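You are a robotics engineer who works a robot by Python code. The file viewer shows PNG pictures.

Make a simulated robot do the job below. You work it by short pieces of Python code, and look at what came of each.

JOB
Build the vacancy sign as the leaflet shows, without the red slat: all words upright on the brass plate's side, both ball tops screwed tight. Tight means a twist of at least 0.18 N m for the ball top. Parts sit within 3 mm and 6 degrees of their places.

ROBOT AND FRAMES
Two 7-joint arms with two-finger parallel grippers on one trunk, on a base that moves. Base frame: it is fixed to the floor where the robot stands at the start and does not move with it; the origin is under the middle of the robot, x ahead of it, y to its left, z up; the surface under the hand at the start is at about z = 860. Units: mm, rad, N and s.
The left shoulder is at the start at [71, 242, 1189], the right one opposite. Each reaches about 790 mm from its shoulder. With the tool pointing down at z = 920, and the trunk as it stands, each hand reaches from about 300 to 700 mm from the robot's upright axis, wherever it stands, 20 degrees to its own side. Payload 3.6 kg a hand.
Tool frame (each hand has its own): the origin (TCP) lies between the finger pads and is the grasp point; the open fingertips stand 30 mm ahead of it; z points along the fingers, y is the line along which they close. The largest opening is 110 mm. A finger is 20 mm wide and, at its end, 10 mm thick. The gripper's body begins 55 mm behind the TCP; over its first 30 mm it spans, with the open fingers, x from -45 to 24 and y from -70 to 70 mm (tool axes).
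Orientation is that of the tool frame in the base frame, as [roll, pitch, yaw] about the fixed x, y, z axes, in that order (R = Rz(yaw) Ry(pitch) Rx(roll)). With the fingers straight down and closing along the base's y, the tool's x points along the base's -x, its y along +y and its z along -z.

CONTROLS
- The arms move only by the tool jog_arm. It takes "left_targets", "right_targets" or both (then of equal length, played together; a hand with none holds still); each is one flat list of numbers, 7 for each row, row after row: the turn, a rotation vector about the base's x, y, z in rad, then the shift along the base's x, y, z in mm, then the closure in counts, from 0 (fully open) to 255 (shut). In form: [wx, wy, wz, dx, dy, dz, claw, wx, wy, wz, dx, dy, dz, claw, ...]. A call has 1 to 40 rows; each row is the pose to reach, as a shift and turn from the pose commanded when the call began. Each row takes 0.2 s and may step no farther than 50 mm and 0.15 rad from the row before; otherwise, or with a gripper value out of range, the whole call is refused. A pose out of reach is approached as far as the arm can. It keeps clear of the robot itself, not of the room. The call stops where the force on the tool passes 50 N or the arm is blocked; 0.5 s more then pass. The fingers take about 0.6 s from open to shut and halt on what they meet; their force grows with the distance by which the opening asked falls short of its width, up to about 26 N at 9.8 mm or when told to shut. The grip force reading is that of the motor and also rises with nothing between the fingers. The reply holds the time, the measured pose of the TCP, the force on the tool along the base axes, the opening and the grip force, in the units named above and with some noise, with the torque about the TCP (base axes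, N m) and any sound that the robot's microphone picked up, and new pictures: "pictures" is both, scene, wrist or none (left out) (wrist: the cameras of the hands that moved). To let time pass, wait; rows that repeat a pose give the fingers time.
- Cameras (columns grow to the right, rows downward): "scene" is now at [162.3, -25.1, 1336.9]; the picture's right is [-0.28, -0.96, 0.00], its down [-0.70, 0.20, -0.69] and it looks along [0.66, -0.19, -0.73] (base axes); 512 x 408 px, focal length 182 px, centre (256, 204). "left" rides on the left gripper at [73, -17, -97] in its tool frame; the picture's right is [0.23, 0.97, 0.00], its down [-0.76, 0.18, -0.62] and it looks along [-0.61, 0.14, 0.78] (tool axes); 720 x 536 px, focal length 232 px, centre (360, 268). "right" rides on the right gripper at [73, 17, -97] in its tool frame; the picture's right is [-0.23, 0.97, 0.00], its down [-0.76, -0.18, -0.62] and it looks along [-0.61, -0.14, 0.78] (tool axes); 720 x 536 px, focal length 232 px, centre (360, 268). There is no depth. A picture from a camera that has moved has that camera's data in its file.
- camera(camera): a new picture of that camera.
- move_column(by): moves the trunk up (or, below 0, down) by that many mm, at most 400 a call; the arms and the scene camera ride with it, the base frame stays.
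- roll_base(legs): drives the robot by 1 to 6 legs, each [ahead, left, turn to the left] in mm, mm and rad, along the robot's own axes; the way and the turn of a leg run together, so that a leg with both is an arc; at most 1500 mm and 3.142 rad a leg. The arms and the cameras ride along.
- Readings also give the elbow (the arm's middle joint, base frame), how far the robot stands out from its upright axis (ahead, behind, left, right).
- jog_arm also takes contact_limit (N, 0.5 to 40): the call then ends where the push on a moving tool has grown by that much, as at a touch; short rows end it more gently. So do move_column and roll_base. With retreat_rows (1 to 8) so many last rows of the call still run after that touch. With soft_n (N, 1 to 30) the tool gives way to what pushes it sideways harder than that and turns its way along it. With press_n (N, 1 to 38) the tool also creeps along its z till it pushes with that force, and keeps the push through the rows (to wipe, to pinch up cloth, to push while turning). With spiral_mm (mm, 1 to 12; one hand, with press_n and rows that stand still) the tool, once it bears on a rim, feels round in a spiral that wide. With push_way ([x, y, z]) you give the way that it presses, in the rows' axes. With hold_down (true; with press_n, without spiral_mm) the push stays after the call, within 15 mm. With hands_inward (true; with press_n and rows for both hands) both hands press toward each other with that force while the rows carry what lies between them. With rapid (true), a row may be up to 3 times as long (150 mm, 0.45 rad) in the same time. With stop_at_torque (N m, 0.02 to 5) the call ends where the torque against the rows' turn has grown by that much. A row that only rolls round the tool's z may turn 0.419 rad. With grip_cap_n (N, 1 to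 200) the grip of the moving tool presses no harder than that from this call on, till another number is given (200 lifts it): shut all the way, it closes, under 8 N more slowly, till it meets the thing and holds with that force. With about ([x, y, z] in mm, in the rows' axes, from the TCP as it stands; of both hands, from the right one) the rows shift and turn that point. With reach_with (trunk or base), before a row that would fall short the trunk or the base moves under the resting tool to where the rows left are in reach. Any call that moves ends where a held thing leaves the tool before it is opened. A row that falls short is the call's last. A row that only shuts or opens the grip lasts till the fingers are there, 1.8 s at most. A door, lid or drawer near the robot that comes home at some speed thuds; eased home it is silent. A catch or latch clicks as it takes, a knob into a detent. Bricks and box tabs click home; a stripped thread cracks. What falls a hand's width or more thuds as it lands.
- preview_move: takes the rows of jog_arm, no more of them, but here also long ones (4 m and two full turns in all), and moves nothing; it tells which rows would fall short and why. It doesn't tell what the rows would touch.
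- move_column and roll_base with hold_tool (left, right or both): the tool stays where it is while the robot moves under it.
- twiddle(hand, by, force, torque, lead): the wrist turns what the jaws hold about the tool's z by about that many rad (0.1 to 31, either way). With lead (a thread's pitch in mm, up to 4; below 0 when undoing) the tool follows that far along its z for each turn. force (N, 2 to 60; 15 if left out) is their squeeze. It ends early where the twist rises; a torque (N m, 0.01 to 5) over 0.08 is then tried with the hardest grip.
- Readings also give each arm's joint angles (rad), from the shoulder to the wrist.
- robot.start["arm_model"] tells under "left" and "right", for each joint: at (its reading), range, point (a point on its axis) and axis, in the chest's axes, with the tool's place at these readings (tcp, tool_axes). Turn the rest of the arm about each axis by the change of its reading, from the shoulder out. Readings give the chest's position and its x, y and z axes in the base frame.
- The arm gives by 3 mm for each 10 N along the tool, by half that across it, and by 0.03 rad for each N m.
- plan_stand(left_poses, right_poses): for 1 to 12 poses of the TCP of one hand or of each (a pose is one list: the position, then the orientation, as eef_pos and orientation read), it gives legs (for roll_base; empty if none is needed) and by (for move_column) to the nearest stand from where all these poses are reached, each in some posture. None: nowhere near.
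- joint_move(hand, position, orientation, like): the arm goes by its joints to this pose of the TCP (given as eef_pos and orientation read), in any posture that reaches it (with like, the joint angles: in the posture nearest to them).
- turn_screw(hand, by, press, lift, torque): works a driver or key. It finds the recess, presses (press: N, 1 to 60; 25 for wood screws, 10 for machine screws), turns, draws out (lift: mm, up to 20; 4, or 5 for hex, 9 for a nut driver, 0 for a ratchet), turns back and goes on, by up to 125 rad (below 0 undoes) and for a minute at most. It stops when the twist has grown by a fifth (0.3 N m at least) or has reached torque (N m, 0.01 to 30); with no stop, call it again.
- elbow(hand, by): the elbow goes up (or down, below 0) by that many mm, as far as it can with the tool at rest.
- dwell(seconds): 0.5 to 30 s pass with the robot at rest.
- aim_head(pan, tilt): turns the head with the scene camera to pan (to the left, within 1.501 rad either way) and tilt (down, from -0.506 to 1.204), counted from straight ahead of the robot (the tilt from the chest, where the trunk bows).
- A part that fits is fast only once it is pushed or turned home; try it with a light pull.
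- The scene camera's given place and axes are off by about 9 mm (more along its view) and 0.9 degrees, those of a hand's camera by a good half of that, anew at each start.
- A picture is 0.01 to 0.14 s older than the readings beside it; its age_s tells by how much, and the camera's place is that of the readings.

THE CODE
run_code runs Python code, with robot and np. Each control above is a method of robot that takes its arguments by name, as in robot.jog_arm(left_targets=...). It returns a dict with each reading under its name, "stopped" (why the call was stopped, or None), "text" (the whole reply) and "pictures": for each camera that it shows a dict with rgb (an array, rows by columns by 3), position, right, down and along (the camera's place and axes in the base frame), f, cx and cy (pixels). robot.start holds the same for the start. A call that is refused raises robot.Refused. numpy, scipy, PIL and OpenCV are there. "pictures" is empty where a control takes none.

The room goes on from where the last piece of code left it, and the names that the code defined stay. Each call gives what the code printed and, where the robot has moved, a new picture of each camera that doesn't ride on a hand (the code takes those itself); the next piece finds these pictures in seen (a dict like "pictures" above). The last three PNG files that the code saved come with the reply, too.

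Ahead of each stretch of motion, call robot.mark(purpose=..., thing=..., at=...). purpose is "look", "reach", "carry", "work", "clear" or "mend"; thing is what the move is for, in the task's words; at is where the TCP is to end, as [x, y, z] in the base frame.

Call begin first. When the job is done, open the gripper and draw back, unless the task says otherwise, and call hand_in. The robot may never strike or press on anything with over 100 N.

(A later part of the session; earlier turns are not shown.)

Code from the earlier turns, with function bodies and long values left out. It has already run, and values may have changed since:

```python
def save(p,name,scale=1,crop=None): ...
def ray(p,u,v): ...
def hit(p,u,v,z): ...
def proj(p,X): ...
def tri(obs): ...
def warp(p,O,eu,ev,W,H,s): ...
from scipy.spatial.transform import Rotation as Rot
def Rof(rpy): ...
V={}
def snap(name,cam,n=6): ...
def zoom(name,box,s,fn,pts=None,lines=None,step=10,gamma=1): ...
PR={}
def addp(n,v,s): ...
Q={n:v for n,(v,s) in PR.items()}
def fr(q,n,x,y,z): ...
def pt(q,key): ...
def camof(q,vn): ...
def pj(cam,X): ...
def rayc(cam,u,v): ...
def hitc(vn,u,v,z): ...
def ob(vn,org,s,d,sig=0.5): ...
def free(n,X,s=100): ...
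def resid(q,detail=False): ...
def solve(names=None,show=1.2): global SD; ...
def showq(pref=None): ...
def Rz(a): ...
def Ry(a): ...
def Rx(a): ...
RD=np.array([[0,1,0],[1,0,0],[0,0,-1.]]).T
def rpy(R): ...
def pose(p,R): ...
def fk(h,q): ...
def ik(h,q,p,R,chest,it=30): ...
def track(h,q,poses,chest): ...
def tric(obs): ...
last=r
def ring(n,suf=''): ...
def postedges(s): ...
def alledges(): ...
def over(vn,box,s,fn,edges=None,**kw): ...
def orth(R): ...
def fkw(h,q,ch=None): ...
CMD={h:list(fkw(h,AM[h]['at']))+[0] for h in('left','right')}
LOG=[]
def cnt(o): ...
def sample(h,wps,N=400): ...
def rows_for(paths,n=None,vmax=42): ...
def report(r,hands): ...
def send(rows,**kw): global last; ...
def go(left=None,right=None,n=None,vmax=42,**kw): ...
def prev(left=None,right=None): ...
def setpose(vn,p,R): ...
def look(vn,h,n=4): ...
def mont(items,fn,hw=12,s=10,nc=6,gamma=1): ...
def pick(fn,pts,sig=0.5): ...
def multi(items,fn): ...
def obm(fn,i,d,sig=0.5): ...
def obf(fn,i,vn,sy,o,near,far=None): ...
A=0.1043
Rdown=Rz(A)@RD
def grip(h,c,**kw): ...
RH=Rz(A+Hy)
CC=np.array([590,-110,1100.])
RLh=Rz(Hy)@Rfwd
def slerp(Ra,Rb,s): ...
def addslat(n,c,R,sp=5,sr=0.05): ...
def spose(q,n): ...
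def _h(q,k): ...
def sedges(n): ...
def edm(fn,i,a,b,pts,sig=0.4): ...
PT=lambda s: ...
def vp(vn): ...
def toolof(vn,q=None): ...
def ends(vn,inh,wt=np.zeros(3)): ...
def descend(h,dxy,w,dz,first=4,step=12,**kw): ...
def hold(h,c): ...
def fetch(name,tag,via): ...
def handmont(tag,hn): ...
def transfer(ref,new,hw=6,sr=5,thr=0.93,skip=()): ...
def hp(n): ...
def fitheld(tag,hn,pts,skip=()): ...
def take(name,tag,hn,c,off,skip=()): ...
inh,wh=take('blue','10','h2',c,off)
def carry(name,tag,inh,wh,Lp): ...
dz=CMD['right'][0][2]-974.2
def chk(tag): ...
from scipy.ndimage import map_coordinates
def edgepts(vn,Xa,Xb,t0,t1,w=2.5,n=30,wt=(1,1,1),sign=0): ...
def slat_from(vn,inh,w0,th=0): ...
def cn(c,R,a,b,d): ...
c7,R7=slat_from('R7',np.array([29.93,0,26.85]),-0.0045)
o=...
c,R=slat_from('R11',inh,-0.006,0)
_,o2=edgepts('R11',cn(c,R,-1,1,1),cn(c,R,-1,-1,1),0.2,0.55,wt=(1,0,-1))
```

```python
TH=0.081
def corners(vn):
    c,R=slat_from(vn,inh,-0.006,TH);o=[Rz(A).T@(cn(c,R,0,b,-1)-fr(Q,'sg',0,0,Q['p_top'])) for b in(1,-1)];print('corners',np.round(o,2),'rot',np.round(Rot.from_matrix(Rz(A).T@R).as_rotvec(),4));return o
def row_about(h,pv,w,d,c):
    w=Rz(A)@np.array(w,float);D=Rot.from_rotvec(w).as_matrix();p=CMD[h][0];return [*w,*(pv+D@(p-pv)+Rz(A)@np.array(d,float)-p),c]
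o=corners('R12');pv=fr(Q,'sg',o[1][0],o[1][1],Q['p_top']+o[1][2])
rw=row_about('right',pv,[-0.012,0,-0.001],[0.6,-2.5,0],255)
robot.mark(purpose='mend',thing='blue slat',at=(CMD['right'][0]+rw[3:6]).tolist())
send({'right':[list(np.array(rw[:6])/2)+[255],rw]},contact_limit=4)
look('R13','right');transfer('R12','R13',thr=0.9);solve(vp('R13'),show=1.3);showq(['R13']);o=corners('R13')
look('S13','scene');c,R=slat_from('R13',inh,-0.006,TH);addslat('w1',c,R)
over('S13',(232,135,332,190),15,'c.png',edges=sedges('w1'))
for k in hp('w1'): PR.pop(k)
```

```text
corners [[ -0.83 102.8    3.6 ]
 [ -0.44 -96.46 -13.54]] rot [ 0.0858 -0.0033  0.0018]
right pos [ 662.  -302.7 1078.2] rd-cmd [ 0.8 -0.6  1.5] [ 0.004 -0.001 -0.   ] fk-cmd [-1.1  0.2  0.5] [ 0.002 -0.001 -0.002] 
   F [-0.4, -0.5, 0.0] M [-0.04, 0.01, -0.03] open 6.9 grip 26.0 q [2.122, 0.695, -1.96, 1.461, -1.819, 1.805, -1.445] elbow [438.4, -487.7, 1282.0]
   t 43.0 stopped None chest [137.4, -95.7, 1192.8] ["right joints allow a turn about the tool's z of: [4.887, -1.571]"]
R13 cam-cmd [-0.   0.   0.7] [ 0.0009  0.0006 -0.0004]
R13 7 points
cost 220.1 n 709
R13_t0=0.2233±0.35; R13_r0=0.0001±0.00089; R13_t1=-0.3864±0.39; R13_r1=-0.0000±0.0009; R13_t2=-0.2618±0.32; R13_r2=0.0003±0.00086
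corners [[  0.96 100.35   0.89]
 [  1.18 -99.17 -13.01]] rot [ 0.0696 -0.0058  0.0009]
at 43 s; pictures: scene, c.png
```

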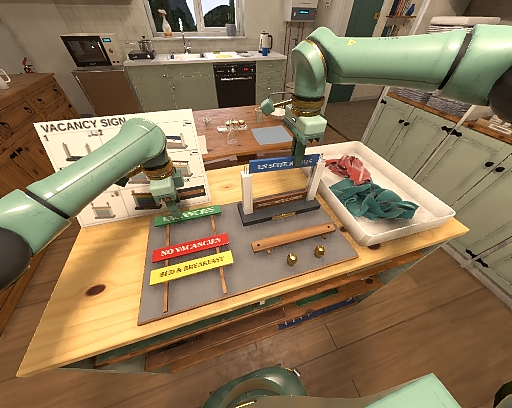

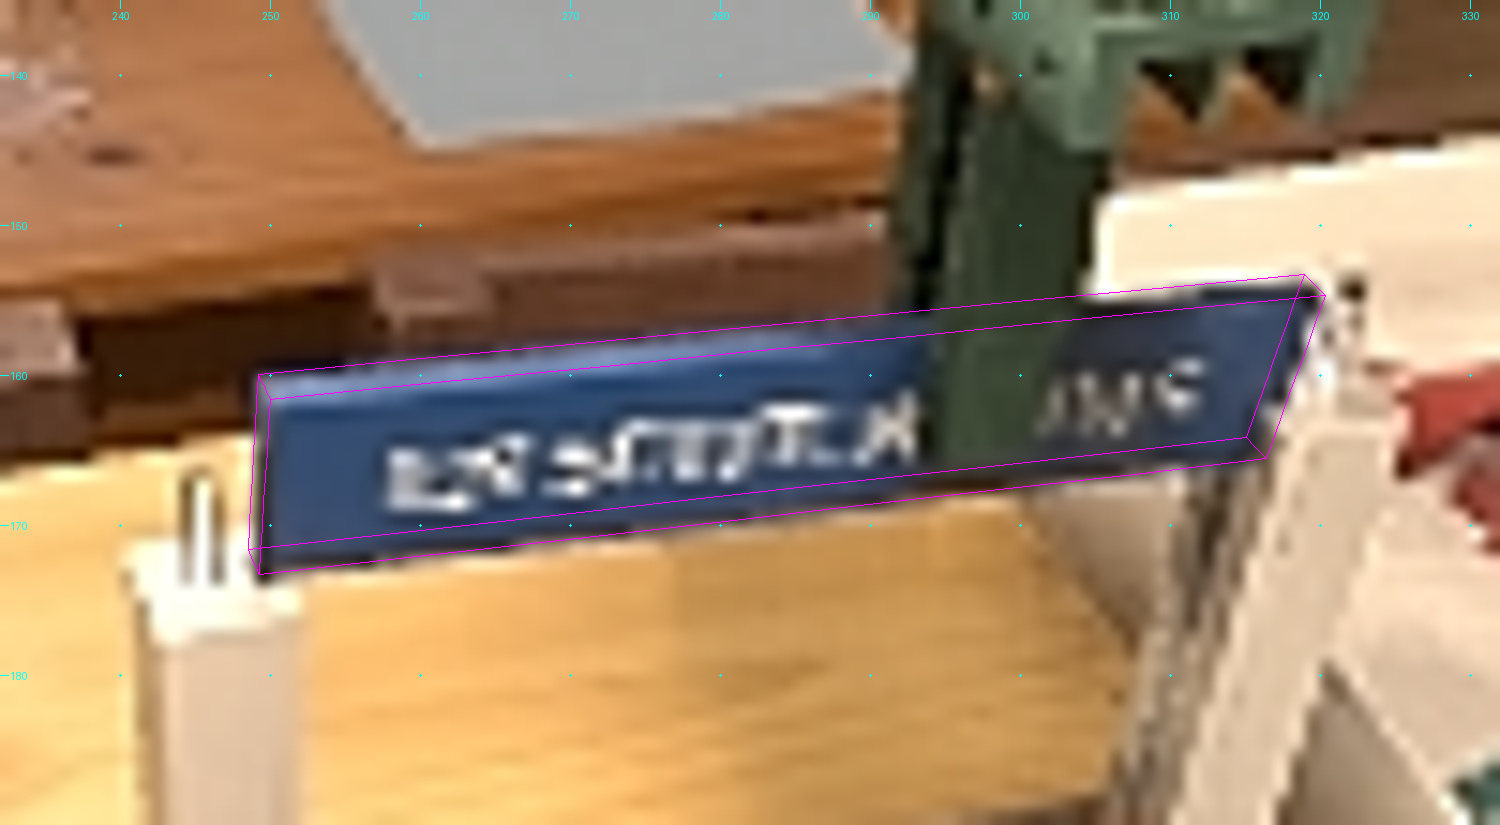

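```python
pv=fr(Q,'sg',o[1][0],o[1][1],Q['p_top']+o[1][2])
rows=[row_about('right',pv,[-a,0,0],[-0.7,-0.6,0],255) for a in(0.002,0.012,0.028,0.048,0.068)]
robot.mark(purpose='mend',thing='blue slat',at=(CMD['right'][0]+rows[-1][3:6]).tolist())
r=send({'right':rows},contact_limit=3)
look('R14','right');transfer('R12','R14',thr=0.88);solve(vp('R14'),show=1.3);showq(['R14']);o=corners('R14')
look('S14','scene');c,R=slat_from('R14',inh,-0.006,TH);addslat('w1',c,R)
over('S14',(232,135,332,190),15,'c.png',edges=sedges('w1'))
for k in hp('w1'): PR.pop(k)
```

```text
right pos [ 660.  -300.6 1072.9] rd-cmd [-0.2 -0.9  1. ] [ 0.004  0.001 -0.001] fk-cmd [-0.4 -0.3  1.6] [ 0.003 -0.002 -0.002] 
   F [0.3, 0.4, 0.3] M [-0.04, 0.01, -0.02] open 6.9 grip 26.0 q [2.133, 0.661, -1.99, 1.468, -1.857, 1.822, -1.422] elbow [441.4, -481.2, 1285.5]
   t 44.3 stopped None chest [137.5, -95.5, 1192.8] ["right joints allow a turn about the tool's z of: [4.887, -1.571]"]
R14 cam-cmd [-0.3 -0.2  1.2] [ 0.0021  0.0005 -0.0011]
R14 4 points
cost 223.8 n 717
R14_t0=0.9593±0.36; R14_r0=0.0000±0.0009; R14_t1=0.1832±0.39; R14_r1=0.0003±0.0009; R14_t2=-0.9366±0.33; R14_r2=0.0001±0.00089
corners [[   0.38   99.78  -11.79]
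 [   0.47 -100.22  -12.2 ]] rot [ 0.002  -0.0049  0.0005]
at 44 s; pictures: scene, c.png
```

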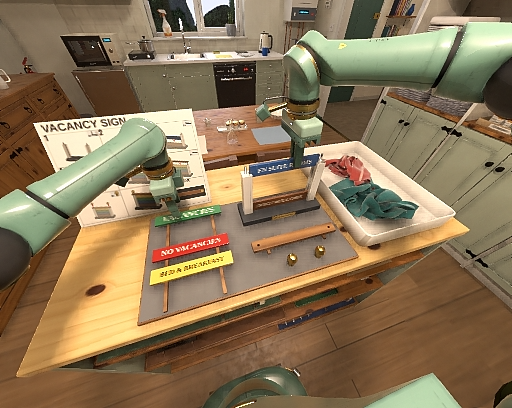

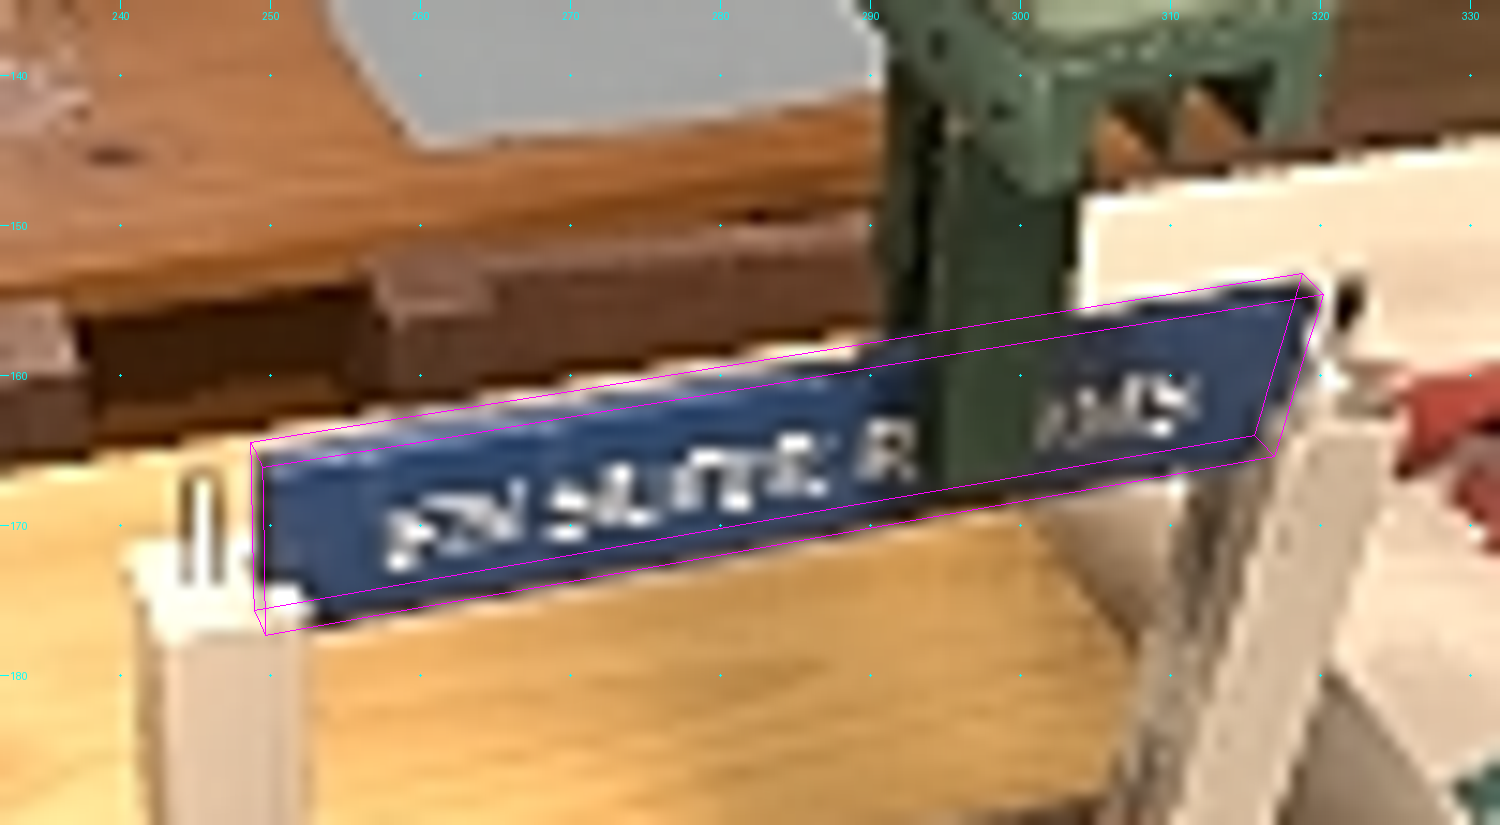

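```python
robot.mark(purpose='carry',thing='blue slat',at=(CMD['right'][0]+[0,0,-100]).tolist())
descend('right',(-0.1,0),(0,0,0),100,first=8,contact_limit=5)
chk('15');look('R15','right');save(V['R15'],'b.png',2)
```

```text
right pos [ 660.4 -298.7  976.7] rd-cmd [0.3 1.  4.8] [ 0.004 -0.    -0.001] fk-cmd [-1.7  1.   3.9] [0.004 0.001 0.   ] 
   F [1.4, 0.1, 0.6] M [-0.04, -0.02, -0.03] open 6.9 grip 25.4 q [1.934, 0.674, -1.988, 1.501, -1.913, 1.625, -1.283] elbow [455.0, -481.9, 1234.6]
   t 49.1 stopped stopped in row 9 (right hand): the force on the tool changed by as much as was asked; the commanded pose now lies on the row's line, as far along as the tool got chest [137.5, -95.7, 1192.8] ["right joints allow a turn about the tool's z of: [4.712, -1.745]", "stopped in row 9 (right hand): the force on the tool changed by as much as was asked; the commanded pose now lies on the row's line, as far along as the tool got"]
   (command re-based on reading)
R15 cam-cmd [-1.2 -1.5 -0.2] [ 0.0012 -0.0009 -0.0018]
at 49 s; pictures: scene, c.png, b.png
```

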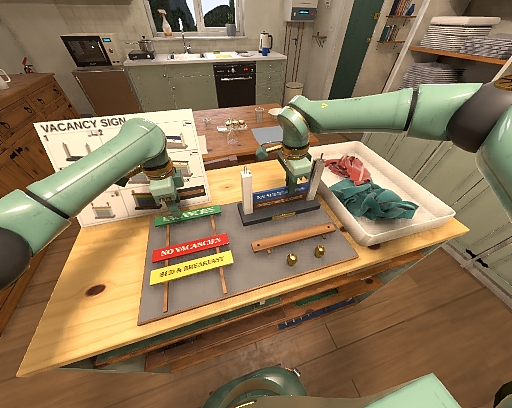

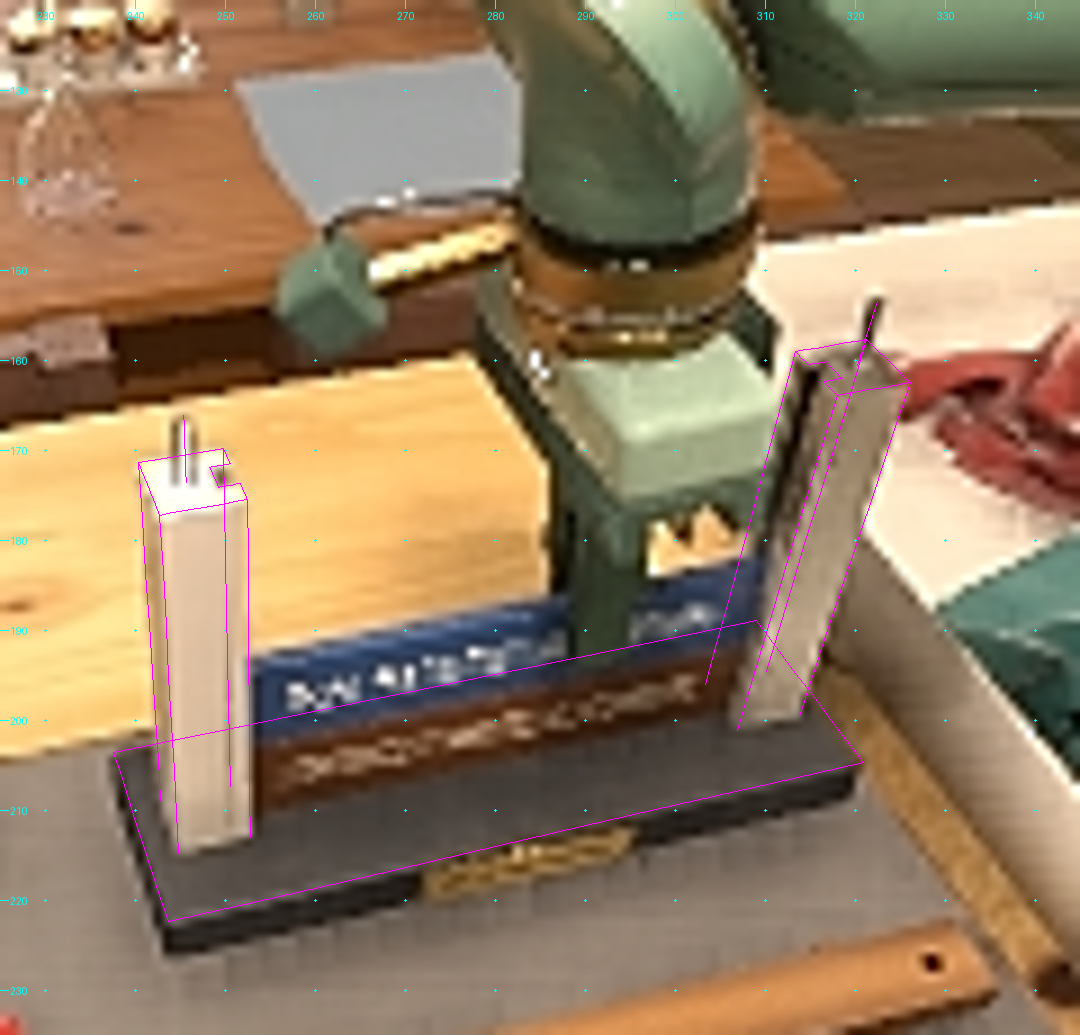

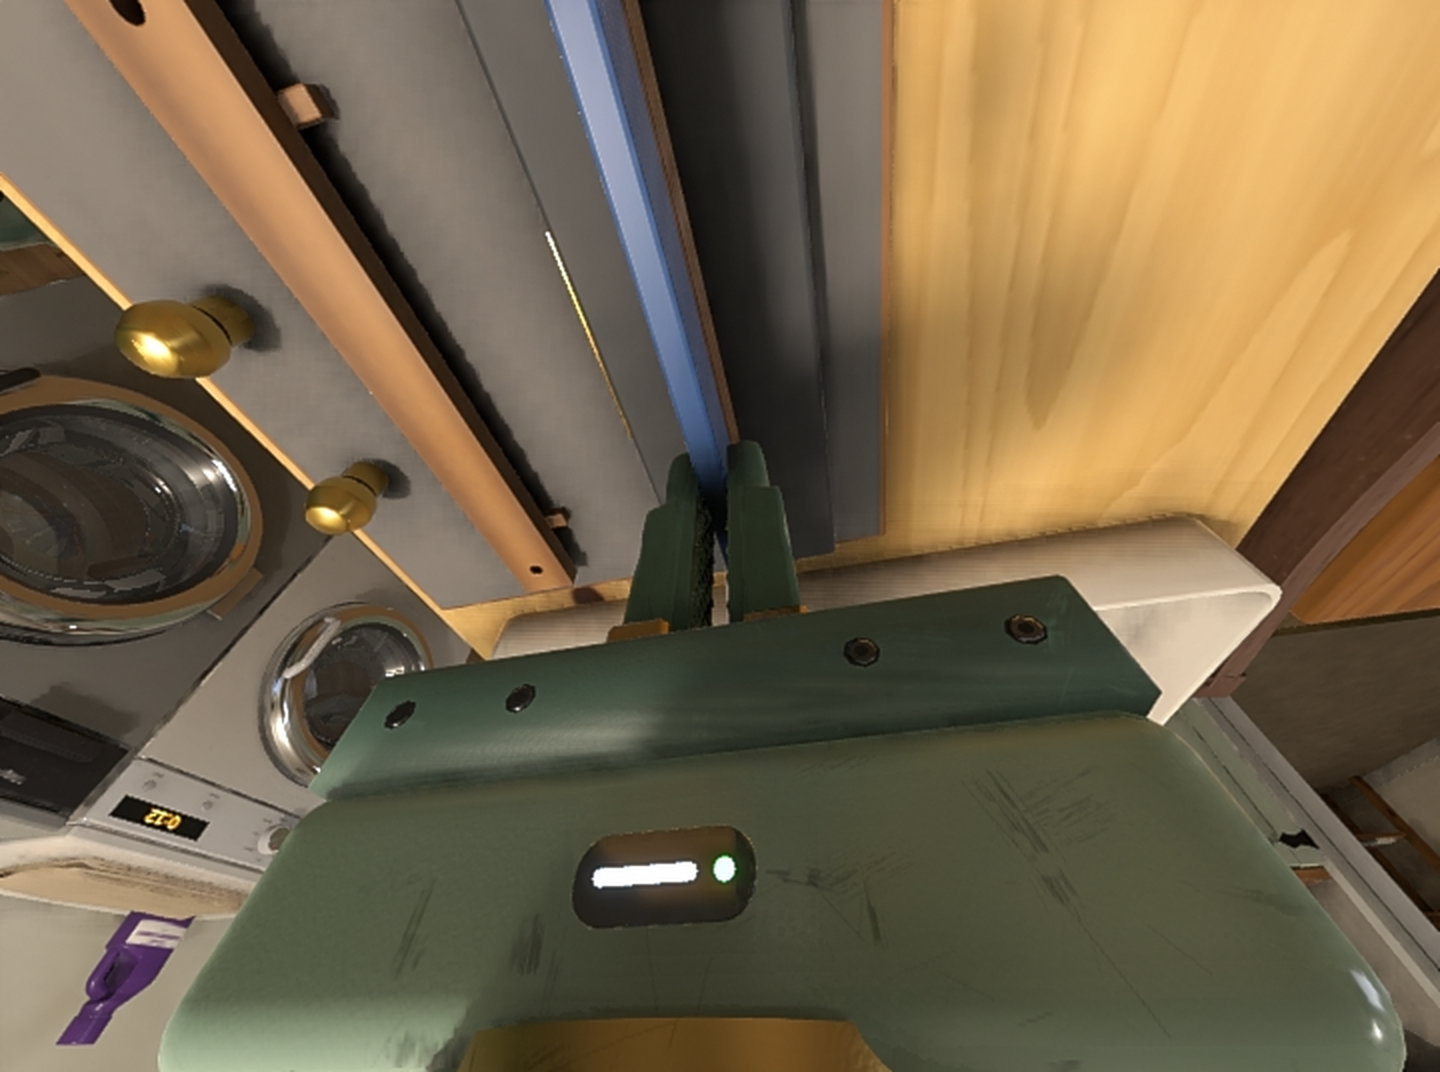

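```python
CMD['right'][0]=np.array([660.1,-299.7,976.0])
def send(rows,**kw):
    global last
    r=robot.jog_arm(**{h+'_targets':[float(x) for x in np.c_[np.array(v)[:,:6],np.clip(np.array(v)[:,6],0,255)].ravel()] for h,v in rows.items()},**kw)
    for h,v in rows.items():
        v=np.array(v,float);p0,R0,_=CMD[h];row=v[-1]
        if r['stopped']:
            full=np.r_[np.zeros((1,7)),v];t=np.linspace(0,len(v),60*len(v)+1);D=np.stack([np.interp(t,np.arange(len(full)),full[:,j]) for j in range(7)],1)
            w=Rot.from_matrix(Rof(r[h+'_orientation'])@R0.T).as_rotvec()
            row=D[np.argmin(np.sum((D[:,3:6]+p0-r[h+'_eef_pos'])**2,1)+np.sum((200*(D[:,:3]-w))**2,1))]
        CMD[h]=[p0+row[3:6],Rot.from_rotvec(row[:3]).as_matrix()@R0,v[-1,6]]
    report(r,rows)
    last=r;LOG.append(({k:v for k,v in r.items() if k!='pictures'},{h:list(CMD[h]) for h in CMD}));return r
fetch('green','16',[600,30,1000])
addslat('h3',CC,RH);handmont('16','h3');chk('16');save(V['R16'],'a.png',1)
```

```text
left pos [669.7  47.3 907.6] rd-cmd [-0.2  2.3  1.6] [-0.001  0.002  0.001] fk-cmd [-0.5  1.9  0.7] [-0.003  0.002  0.002] 
   F [-0.5, 0.5, 0.9] M [-0.01, -0.03, 0.0] open 48.8 grip 0.0 q [1.368, 0.161, -1.203, 0.991, 1.778, -1.993, -0.157] elbow [424.8, 197.3, 1091.0]
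right pos [ 658.8 -299.2  976. ] rd-cmd [-1.3  0.5  0. ] [ 0.004 -0.    -0.001] fk-cmd [-2.2  0.9 -1.1] [ 0.004  0.002 -0.002] 
   F [-0.8, -0.5, -0.4] M [0.0, 0.01, 0.02] open 29.8 grip 0.1 q [1.932, 0.674, -1.988, 1.501, -1.913, 1.625, -1.281] elbow [455.0, -481.9, 1234.6]
   t 50.2 stopped None chest [137.4, -95.7, 1192.8] ["left joints allow a turn about the tool's z of: [2.793, -3.142]", "right joints allow a turn about the tool's z of: [4.712, -1.745]"]
right pos [ 658.8 -301.5 1126. ] rd-cmd [-1.3 -1.8  1. ] [-0.004  0.002  0.001] fk-cmd [-1.6 -0.5  0.5] [-0.003  0.003  0.001] 
   F [-0.5, 0.9, 0.8] M [-0.02, 0.02, 0.01] open 29.8 grip 0.0 q [2.211, 0.667, -1.96, 1.407, -1.801, 1.918, -1.527] elbow [432.5, -479.7, 1305.6]
left pos [670.4  44.2 908. ] rd-cmd [ 0.5 -0.8  2. ] [-0.     0.003  0.003] fk-cmd [0.  0.7 1. ] [-0.001  0.003  0.001] 
   F [-1.2, 0.7, -0.4] M [-0.03, 0.02, -0.02] open 35.1 grip 26.0 q [1.37, 0.155, -1.203, 0.983, 1.778, -1.995, -0.159] elbow [427.9, 198.1, 1091.2]
   t 51.7 stopped None chest [137.4, -95.7, 1192.8] ["left joints allow a turn about the tool's z of: [2.793, -3.142]", "right joints allow a turn about the tool's z of: [4.887, -1.396]"]
17 every row is in reach
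left pos [ 571.4  -82.2 1101.5] rd-cmd [ 0.5 -0.8  1.5] [-0.004  0.004  0.001] fk-cmd [0.  1.2 1. ] [-0.004  0.003  0.003] 
   F [0.1, -0.2, 1.1] M [-0.01, 0.02, -0.01] open 35.1 grip 26.2 q [1.34, 0.278, -1.562, 2.166, 0.295, -1.979, 0.534] elbow [412.3, 234.2, 1076.1]
right pos [ 585.8 -138.  1173.4] rd-cmd [0.2 1.7 0.9] [ 0.004 -0.003  0.001] fk-cmd [-1.2  1.   0.6] [ 0.004 -0.001  0.002] 
   F [-0.1, -0.4, -0.4] M [0.04, 0.01, 0.01] open 29.8 grip 0.0 q [2.243, 0.379, -1.77, 1.494, -1.733, 1.974, -0.894] elbow [454.2, -392.7, 1334.4]
   t 55.4 stopped None chest [137.3, -95.8, 1192.8] ["left joints allow a turn about the tool's z of: [4.887, -3.316]", "right joints allow a turn about the tool's z of: [4.014, -2.094]"]
L16 cam-cmd [0.4 0.7 0.8] [-0.0056  0.004   0.0004]
R16 cam-cmd [-0.7 -0.3  1. ] [ 0.0026 -0.0029 -0.0006]
at 55 s; pictures: scene, b.png, c.png, a.png
```

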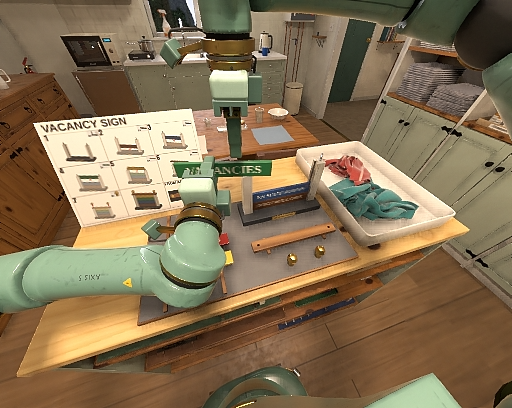

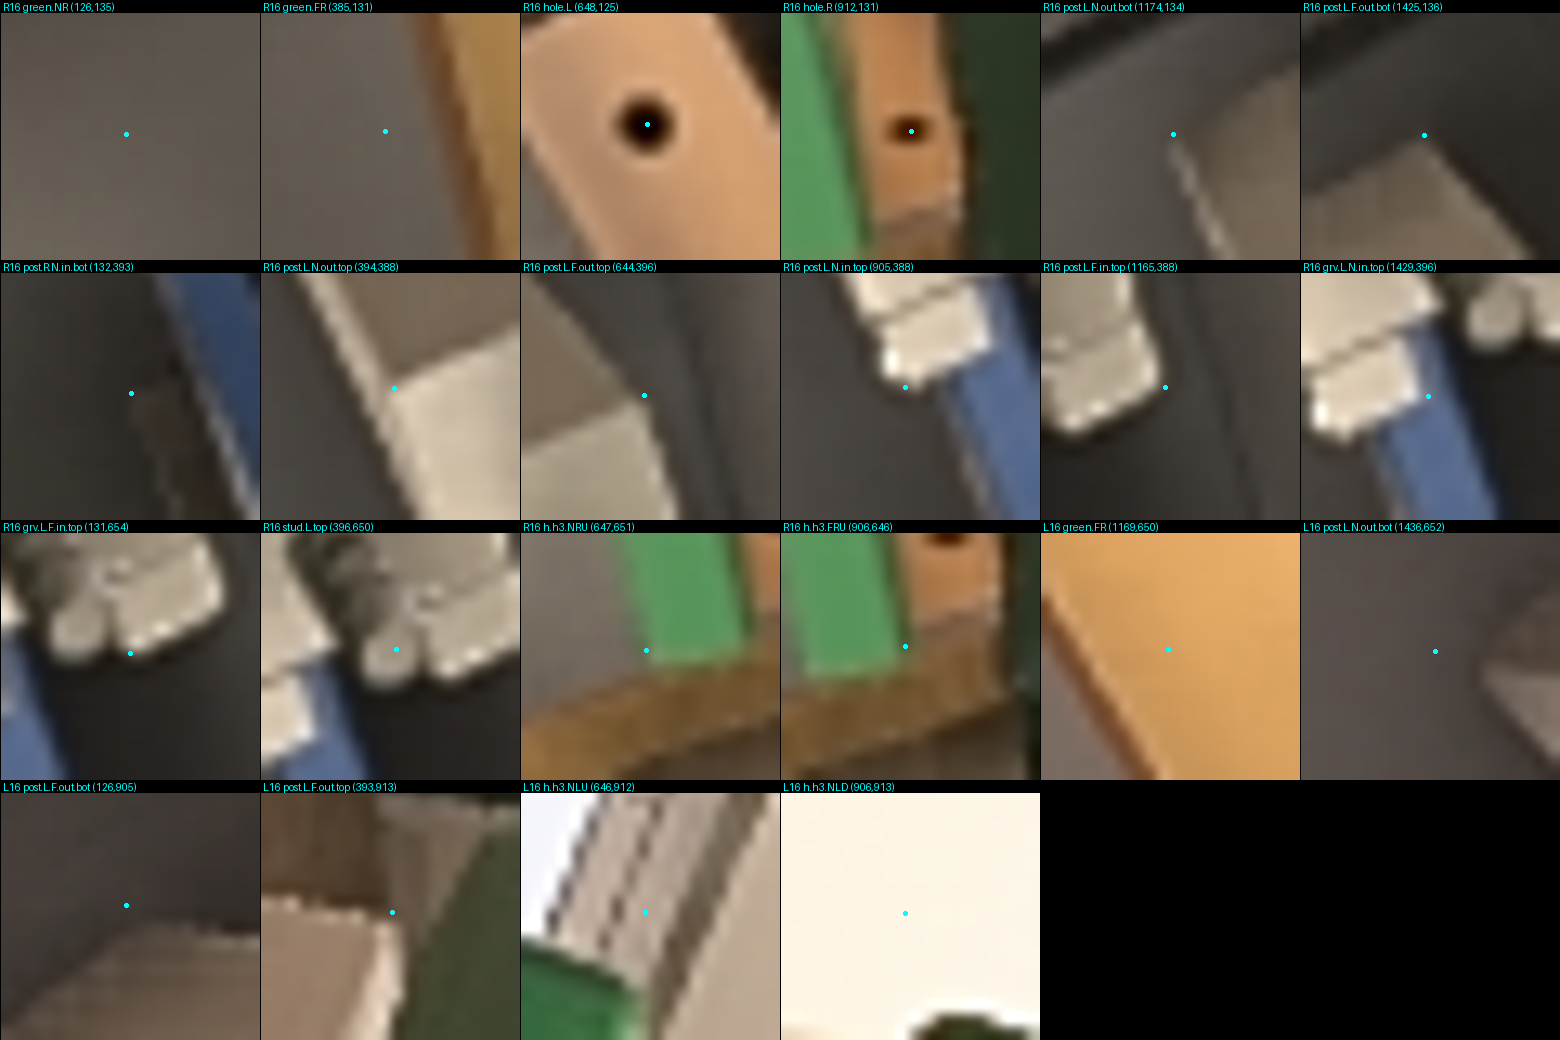

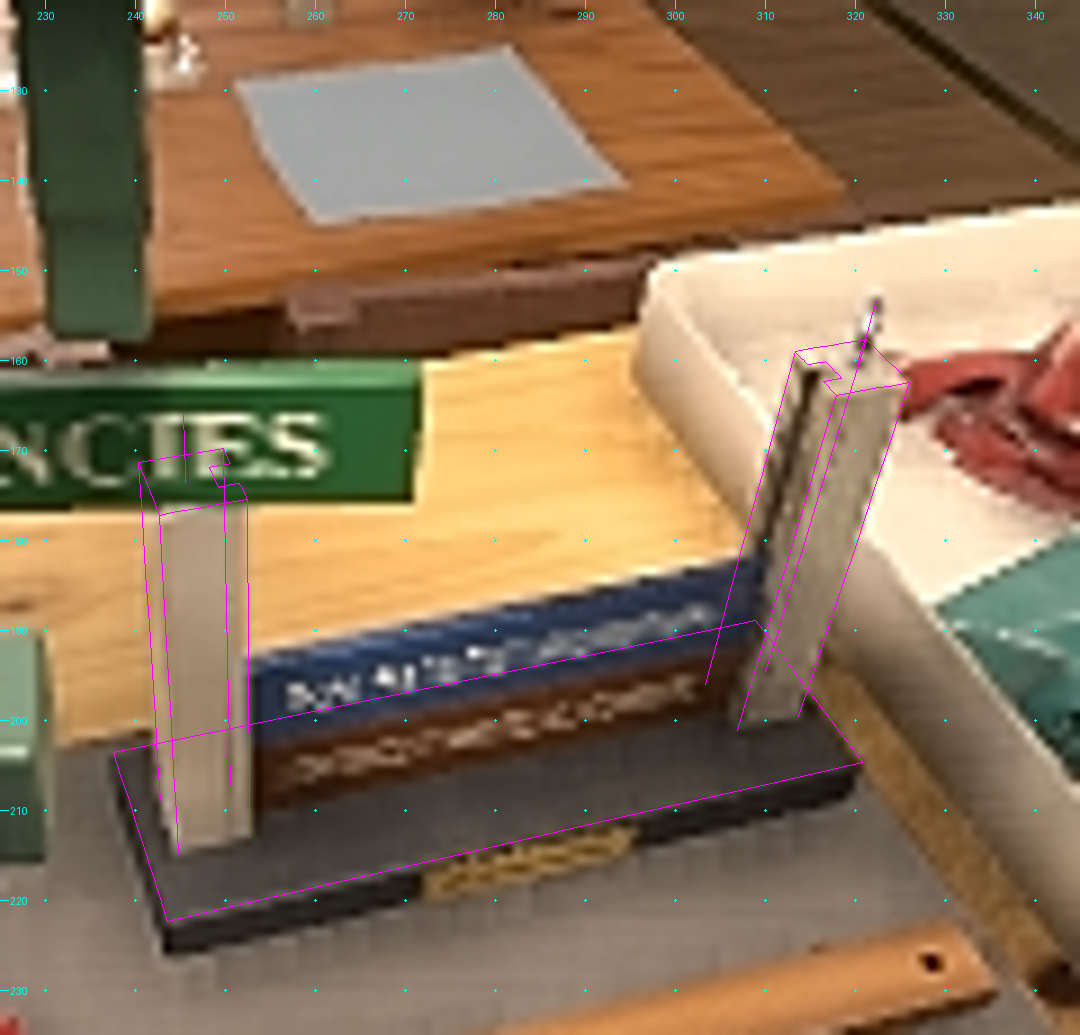

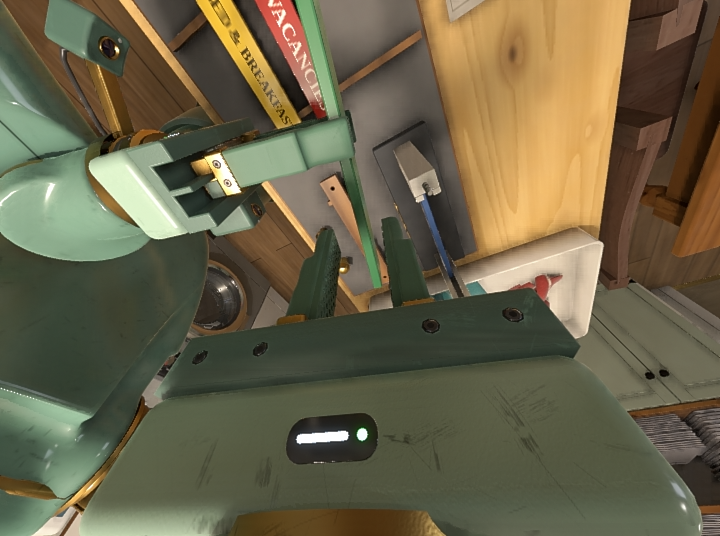

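```python
pick('b.png',[(646,672),(912,668)],0.5)
multi([('L16',(335,25,375,65),12),('L16',(425,52,465,92),12),('R16',(285,0,335,50),12,sedges('h3'))],'a.png')
```

```text
at 55 s; pictures: a.png
```

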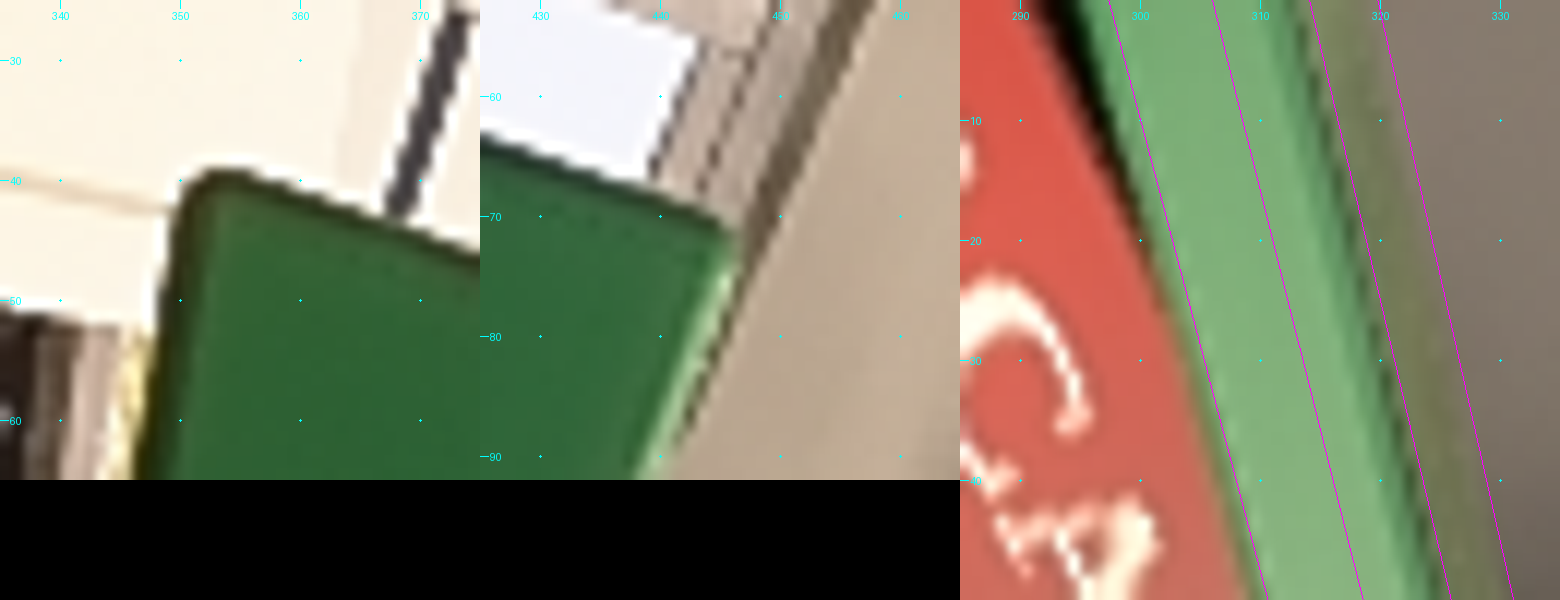

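```python
obm('a.png',0,{'h.h3.NLD':(186,160)});obm('a.png',1,{'h.h3.NLU':(745,224)})
edm('a.png',2,'h.h3.NRU','h.h3.NLU',[(1160,310),(1243,592)]);edm('a.png',2,'h.h3.FRD','h.h3.FLD',[(1373,15),(1506,592)]);edm('a.png',2,'h.h3.FRU','h.h3.FLU',[(1293,15),(1437,592)],0.7)
c,off=fitheld('16','h3',[],skip=('green',))
inh,wh=take('green','17','h3',c,0.5*off+0.5*np.array([0.5,-0.2,0.5]),skip=('green',))
look('L17','left')
print('left view change',np.abs(V['L17']['rgb'][25:95,335:465]-V['L16']['rgb'][25:95,335:465]).mean())
multi([('L17',(335,25,375,65),12),('L17',(425,52,465,92),12)],'a.png')
```

```text
R16 10 points
L16 5 points
cost 246.9 n 761
L16_t0=-0.5904±0.47; L16_r0=-0.0000±0.00096; L16_t1=-0.4869±0.31; L16_r1=-0.0004±0.00091; L16_t2=-0.4309±0.42; L16_r2=0.0003±0.00093; R16_t0=0.4160±0.32; R16_r0=-0.0004±0.00089; R16_t1=-0.3738±0.32; R16_r1=-0.0002±0.0009; R16_t2=0.5073±0.58; R16_r2=-0.0002±0.00094; h3_p0=589.9±0.29; h3_w0=-0.0044±0.0029; h3_p1=-111.0±0.38; h3_w1=-0.0098±0.0047; h3_p2=1100.4±0.47; h3_w2=0.0039±0.0022
in left [-27.02  -0.04  22.63] right tool-cmd [0.05 0.49 0.37]
right pos [ 584.9 -141.3 1126.8] rd-cmd [-0.4 -0.5 -0.2] [ 0.004 -0.001  0.001] fk-cmd [-1.7 -0.3  0.2] [ 0.003  0.001 -0.   ] 
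   F [-0.1, -1.1, 0.1] M [-0.02, -0.02, -0.02] open 23.0 grip 0.1 q [2.157, 0.412, -1.775, 1.58, -1.766, 1.88, -0.799] elbow [462.7, -402.8, 1315.5]
   t 56.6 stopped None chest [137.3, -95.6, 1192.9] ["right joints allow a turn about the tool's z of: [4.363, -2.094]"]
right pos [ 584.8 -141.2 1126.6] rd-cmd [-0.5 -0.4 -0.4] [ 0.003  0.001 -0.001] fk-cmd [-1.8 -0.1 -0.8] [0.004 0.002 0.   ] 
   F [0.7, -0.2, 2.0] M [-0.01, 0.0, -0.12] open 6.8 grip 25.9 q [2.155, 0.412, -1.775, 1.581, -1.766, 1.878, -0.798] elbow [461.5, -403.6, 1309.3]
   t 57.2 stopped None chest [137.3, -95.6, 1192.8] ['left_mean force: [-0.32, 0.0, -1.09]', 'right_mean force: [0.73, -0.29, 0.61]', "right joints allow a turn about the tool's z of: [4.363, -2.094]"]
R17 cam-cmd [-1.  -1.3 -0. ] [ 0.0038  0.0001 -0.0018]
R17 9 points
cost 249.6 n 779
R17_t0=-0.1211±0.32; R17_r0=0.0003±0.00088; R17_t1=-0.2747±0.32; R17_r1=0.0001±0.00091; R17_t2=-0.1328±0.58; R17_r2=-0.0000±0.00094
slat in tool [30.71  0.88 26.37] [-0.008  -0.0108  0.0053]
L17 cam-cmd [-0.6  1.2  1.3] [-0.0045  0.0054  0.0004]
left view change 5.166611721611722
at 57 s; pictures: scene, a.png
```

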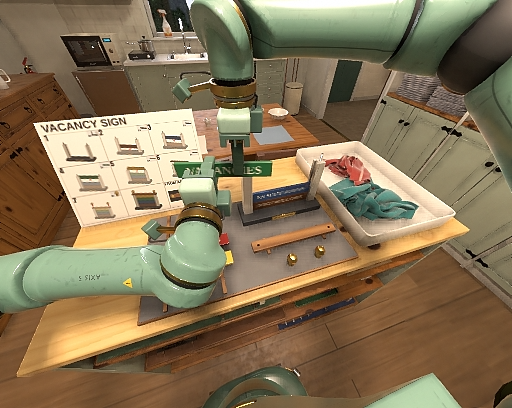

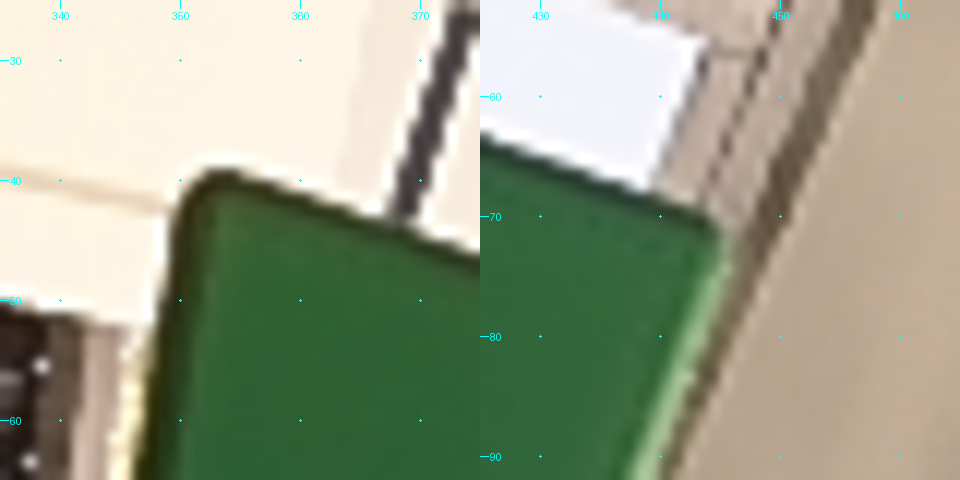

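```python
def carry(name,tag,inh,wh,Lp,aim=(-0.4,-0.15)):
    inh[1]=0
    hover=fr(Q,'sg',aim[0],-inh[0]+aim[1],Q['p_top']+5+17.5+inh[2]);Rr=Rz(A)@Rx(0.003)@Rz(-A)@Rz(0.002)@Rdown
    Rp=[(hover+[-8,25,36],Rr,255),(hover+[0,0,27],Rr,255),(hover+[0,0,8],Rr,255)]
    assert 'every row' in prev(Lp,Rp)
    robot.mark(purpose='carry',thing=name+' slat',at=hover.tolist())
    r=grip('left',cnt(55));assert r['left_opening']>50
    rr=rows_for({'right':Rp},n=11)['right'];rr=np.r_[rr,[rr[-1]-[0,0,0,0,0,z,0] for z in(3,5.5,8)]]
    rl=rows_for({'left':Lp})['left'];n=max(len(rl),len(rr))
    if len(rr)<n: rr=rows_for({'right':Rp},n=n-3)['right'];rr=np.r_[rr,[rr[-1]-[0,0,0,0,0,z,0] for z in(3,5.5,8)]]
    else: rl=rows_for({'left':Lp},n=n)['left']
    send({'left':rl,'right':rr})
    look('L'+tag,'left');look('R'+tag,'right')
    transfer('R7','R'+tag,thr=0.9);solve(vp('R'+tag),show=1.3);showq(['R'+tag])
    V['TR'+tag]=dict(V['R'+tag]);setpose('TR'+tag,np.zeros(3),np.eye(3))
    multi([('TR'+tag,(265,0,345,50),10,sedges('t1')),('TR'+tag,(320,190,390,240),10,sedges('t1'))],'a.png')
    return ends('R'+tag,inh,np.array([wh[0]*0.7,Q['t1_w1'],Q['t1_w2']]))
p0=CMD['left'][0]
e=carry('green','18',inh,wh,[(p0+RH@[-25,8,0],RLh,cnt(55)),([510,5,1020],slerp(Rdown,RLh,0.35),cnt(50)),(fr(Q,'yellow',0,25,950),Rdown,cnt(48))])
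over('L18',(200,0,720,340),2,'b.png',edges=ring('yellow')+ring('red'),step=50)
```

```text
19 every row is in reach
left pos [ 571.4  -82.3 1101.7] rd-cmd [ 0.5 -0.9  1.7] [-0.001  0.005  0.002] fk-cmd [-0.1  0.5  1.7] [-0.004  0.004  0.002] 
   F [0.0, 0.5, -0.7] M [-0.01, 0.01, 0.0] open 55.0 grip 0.1 q [1.34, 0.276, -1.559, 2.166, 0.298, -1.979, 0.531] elbow [412.2, 233.1, 1076.9]
   t 57.9 stopped None chest [137.3, -95.6, 1192.8] ['left_mean force: [0.0, 0.1, -0.34]', 'right_mean force: [0.62, -0.17, 0.28]', "left joints allow a turn about the tool's z of: [4.887, -3.316]"]
left pos [491.5  24.5 950.9] rd-cmd [-0.3  0.7  0.9] [-0.001  0.001 -0.   ] fk-cmd [-0.6  0.8  0.8] [-0.002  0.002 -0.001] 
   F [-0.3, 0.2, -0.6] M [0.0, -0.04, -0.03] open 49.2 grip 0.1 q [1.248, 0.445, -1.196, 1.958, 2.122, -2.372, 0.702] elbow [385.9, 284.2, 1066.1]
right pos [ 659.8 -303.2 1089.6] rd-cmd [-0.6 -1.1 -0.5] [0.002 0.002 0.001] fk-cmd [-0.9 -0.1 -0.6] [0.001 0.001 0.002] 
   F [0.1, 0.1, -0.6] M [-0.02, -0.03, -0.01] open 6.8 grip 25.6 q [2.14, 0.696, -1.951, 1.45, -1.813, 1.834, -1.471] elbow [435.0, -488.0, 1288.1]
   t 62.2 stopped None chest [137.4, -95.7, 1192.8] ["left joints allow a turn about the tool's z of: [4.014, -2.618]", "right joints allow a turn about the tool's z of: [4.887, -1.396]"]
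L18 cam-cmd [-1.3  0.2  0.4] [-0.0039  0.0028 -0.0018]
R18 cam-cmd [ 0.2 -0.   1. ] [0.0003 0.0016 0.0016]
R18 7 points
cost 254.0 n 793
R18_t0=0.8310±0.36; R18_r0=-0.0001±0.00089; R18_t1=0.0770±0.4; R18_r1=0.0005±0.0009; R18_t2=0.2161±0.34; R18_r2=0.0001±0.00086
ends L,R [[-0.08 -1.02  5.14]
 [ 0.24 -1.02  5.44]] tool-cmd [ 0.65 -0.89  0.16] [0.001  0.0013 0.0015] slat rot [-0.0015 -0.0039  0.0016]
at 62 s; pictures: scene, a.png, b.png
```

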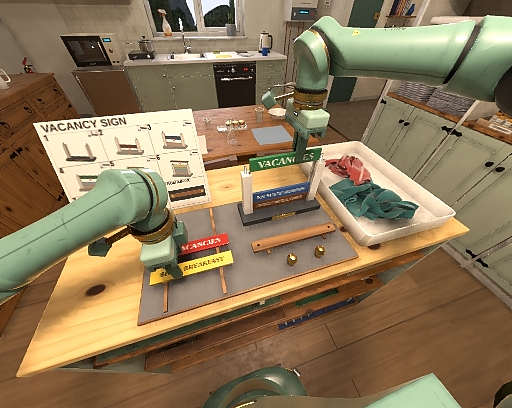

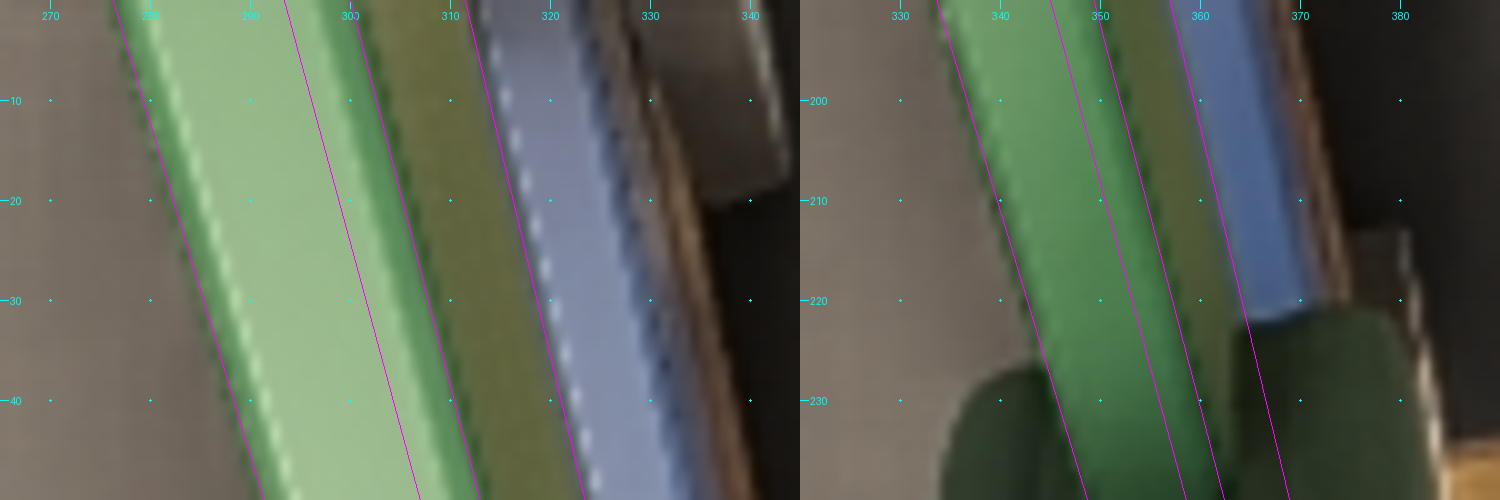

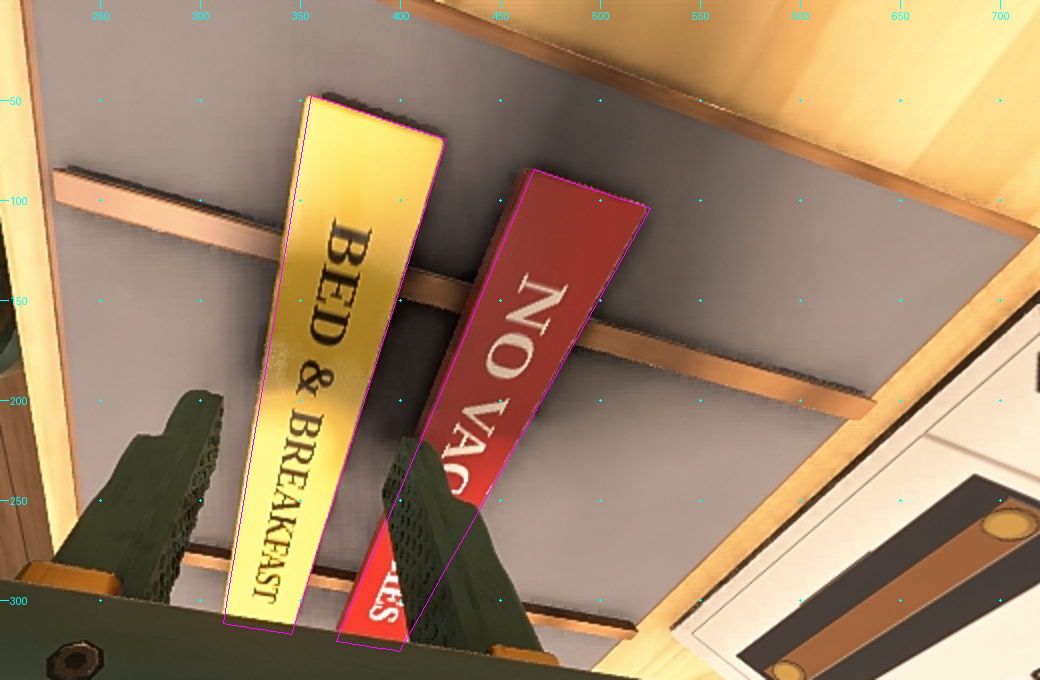

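```python
def remeasure(tag,ref):
    look('R'+tag,'right');transfer(ref,'R'+tag,thr=0.9);solve(vp('R'+tag),show=1.3)
    return np.array(ends('R'+tag,inh,np.array([wh[0]*0.7,Q['t1_w1'],Q['t1_w2']])))
def slide(zend,dxy=(0,0)):
    d=Rz(A)@np.array([dxy[0],dxy[1],0]);dz=CMD['right'][0][2]-zend
    zs=np.r_[1.5,3,5,8,np.linspace(8,dz,int(np.ceil((dz-8)/12))+1)[1:]]
    return send({'right':[[0,0,0,d[0],d[1],-z,255] for z in zs]},contact_limit=3.5)
zend=895+2*35.3+17.5+inh[2]-0.3
robot.mark(purpose='carry',thing='green slat',at=[660.4,-301.6,zend])
d=Rz(A)@[0,0.55,0];send({'right':[[0,0,0,d[0],d[1],-3,255]]})
e=remeasure('19','R18')
if np.abs(e[:,:2]).max()<0.7:
    slide(zend,-0.3*e.mean(0)[:2]);chk('20')
```

```text
right pos [ 660.7 -301.6 1085.8] rd-cmd [ 0.4 -0.1 -1.3] [0.002 0.002 0.003] fk-cmd [-1.3  0.5 -0.3] [-0.    -0.     0.004] 
   F [-0.1, 1.2, 0.9] M [0.02, -0.02, -0.01] open 6.8 grip 25.7 q [2.135, 0.696, -1.95, 1.456, -1.815, 1.827, -1.463] elbow [437.2, -485.5, 1286.6]
   t 62.8 stopped None chest [137.4, -95.7, 1192.8] ["right joints allow a turn about the tool's z of: [4.887, -1.571]"]
R19 cam-cmd [-0.2 -1.4  0.8] [-0.0014 -0.0007  0.003 ]
R19 7 points
cost 255.9 n 807
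ends L,R [[-0.65  0.5   1.9 ]
 [-0.07  0.5   2.3 ]] tool-cmd [ 0.12  0.05 -0.01] [0.0005 0.0006 0.0029] slat rot [-0.002  -0.0046  0.0029]
right pos [ 661.5 -301.8 1011.3] rd-cmd [ 1.  -0.1 -0. ] [0.003 0.002 0.003] fk-cmd [-0.1 -0.3  0.3] [0.001 0.    0.001] 
   F [-0.3, -0.1, -0.3] M [0.02, -0.02, 0.0] open 6.8 grip 25.0 q [1.981, 0.717, -1.944, 1.492, -1.854, 1.669, -1.361] elbow [445.5, -491.6, 1248.1]
   t 67.2 stopped stopped in row 10 (right hand): the force on the tool changed by as much as was asked; the commanded pose now lies on the row's line, as far along as the tool got chest [137.3, -95.6, 1192.7] ["right joints allow a turn about the tool's z of: [4.712, -1.571]", "stopped in row 10 (right hand): the force on the tool changed by as much as was asked; the commanded pose now lies on the row's line, as far along as the tool got"]
at 67 s; pictures: scene, c.png
```

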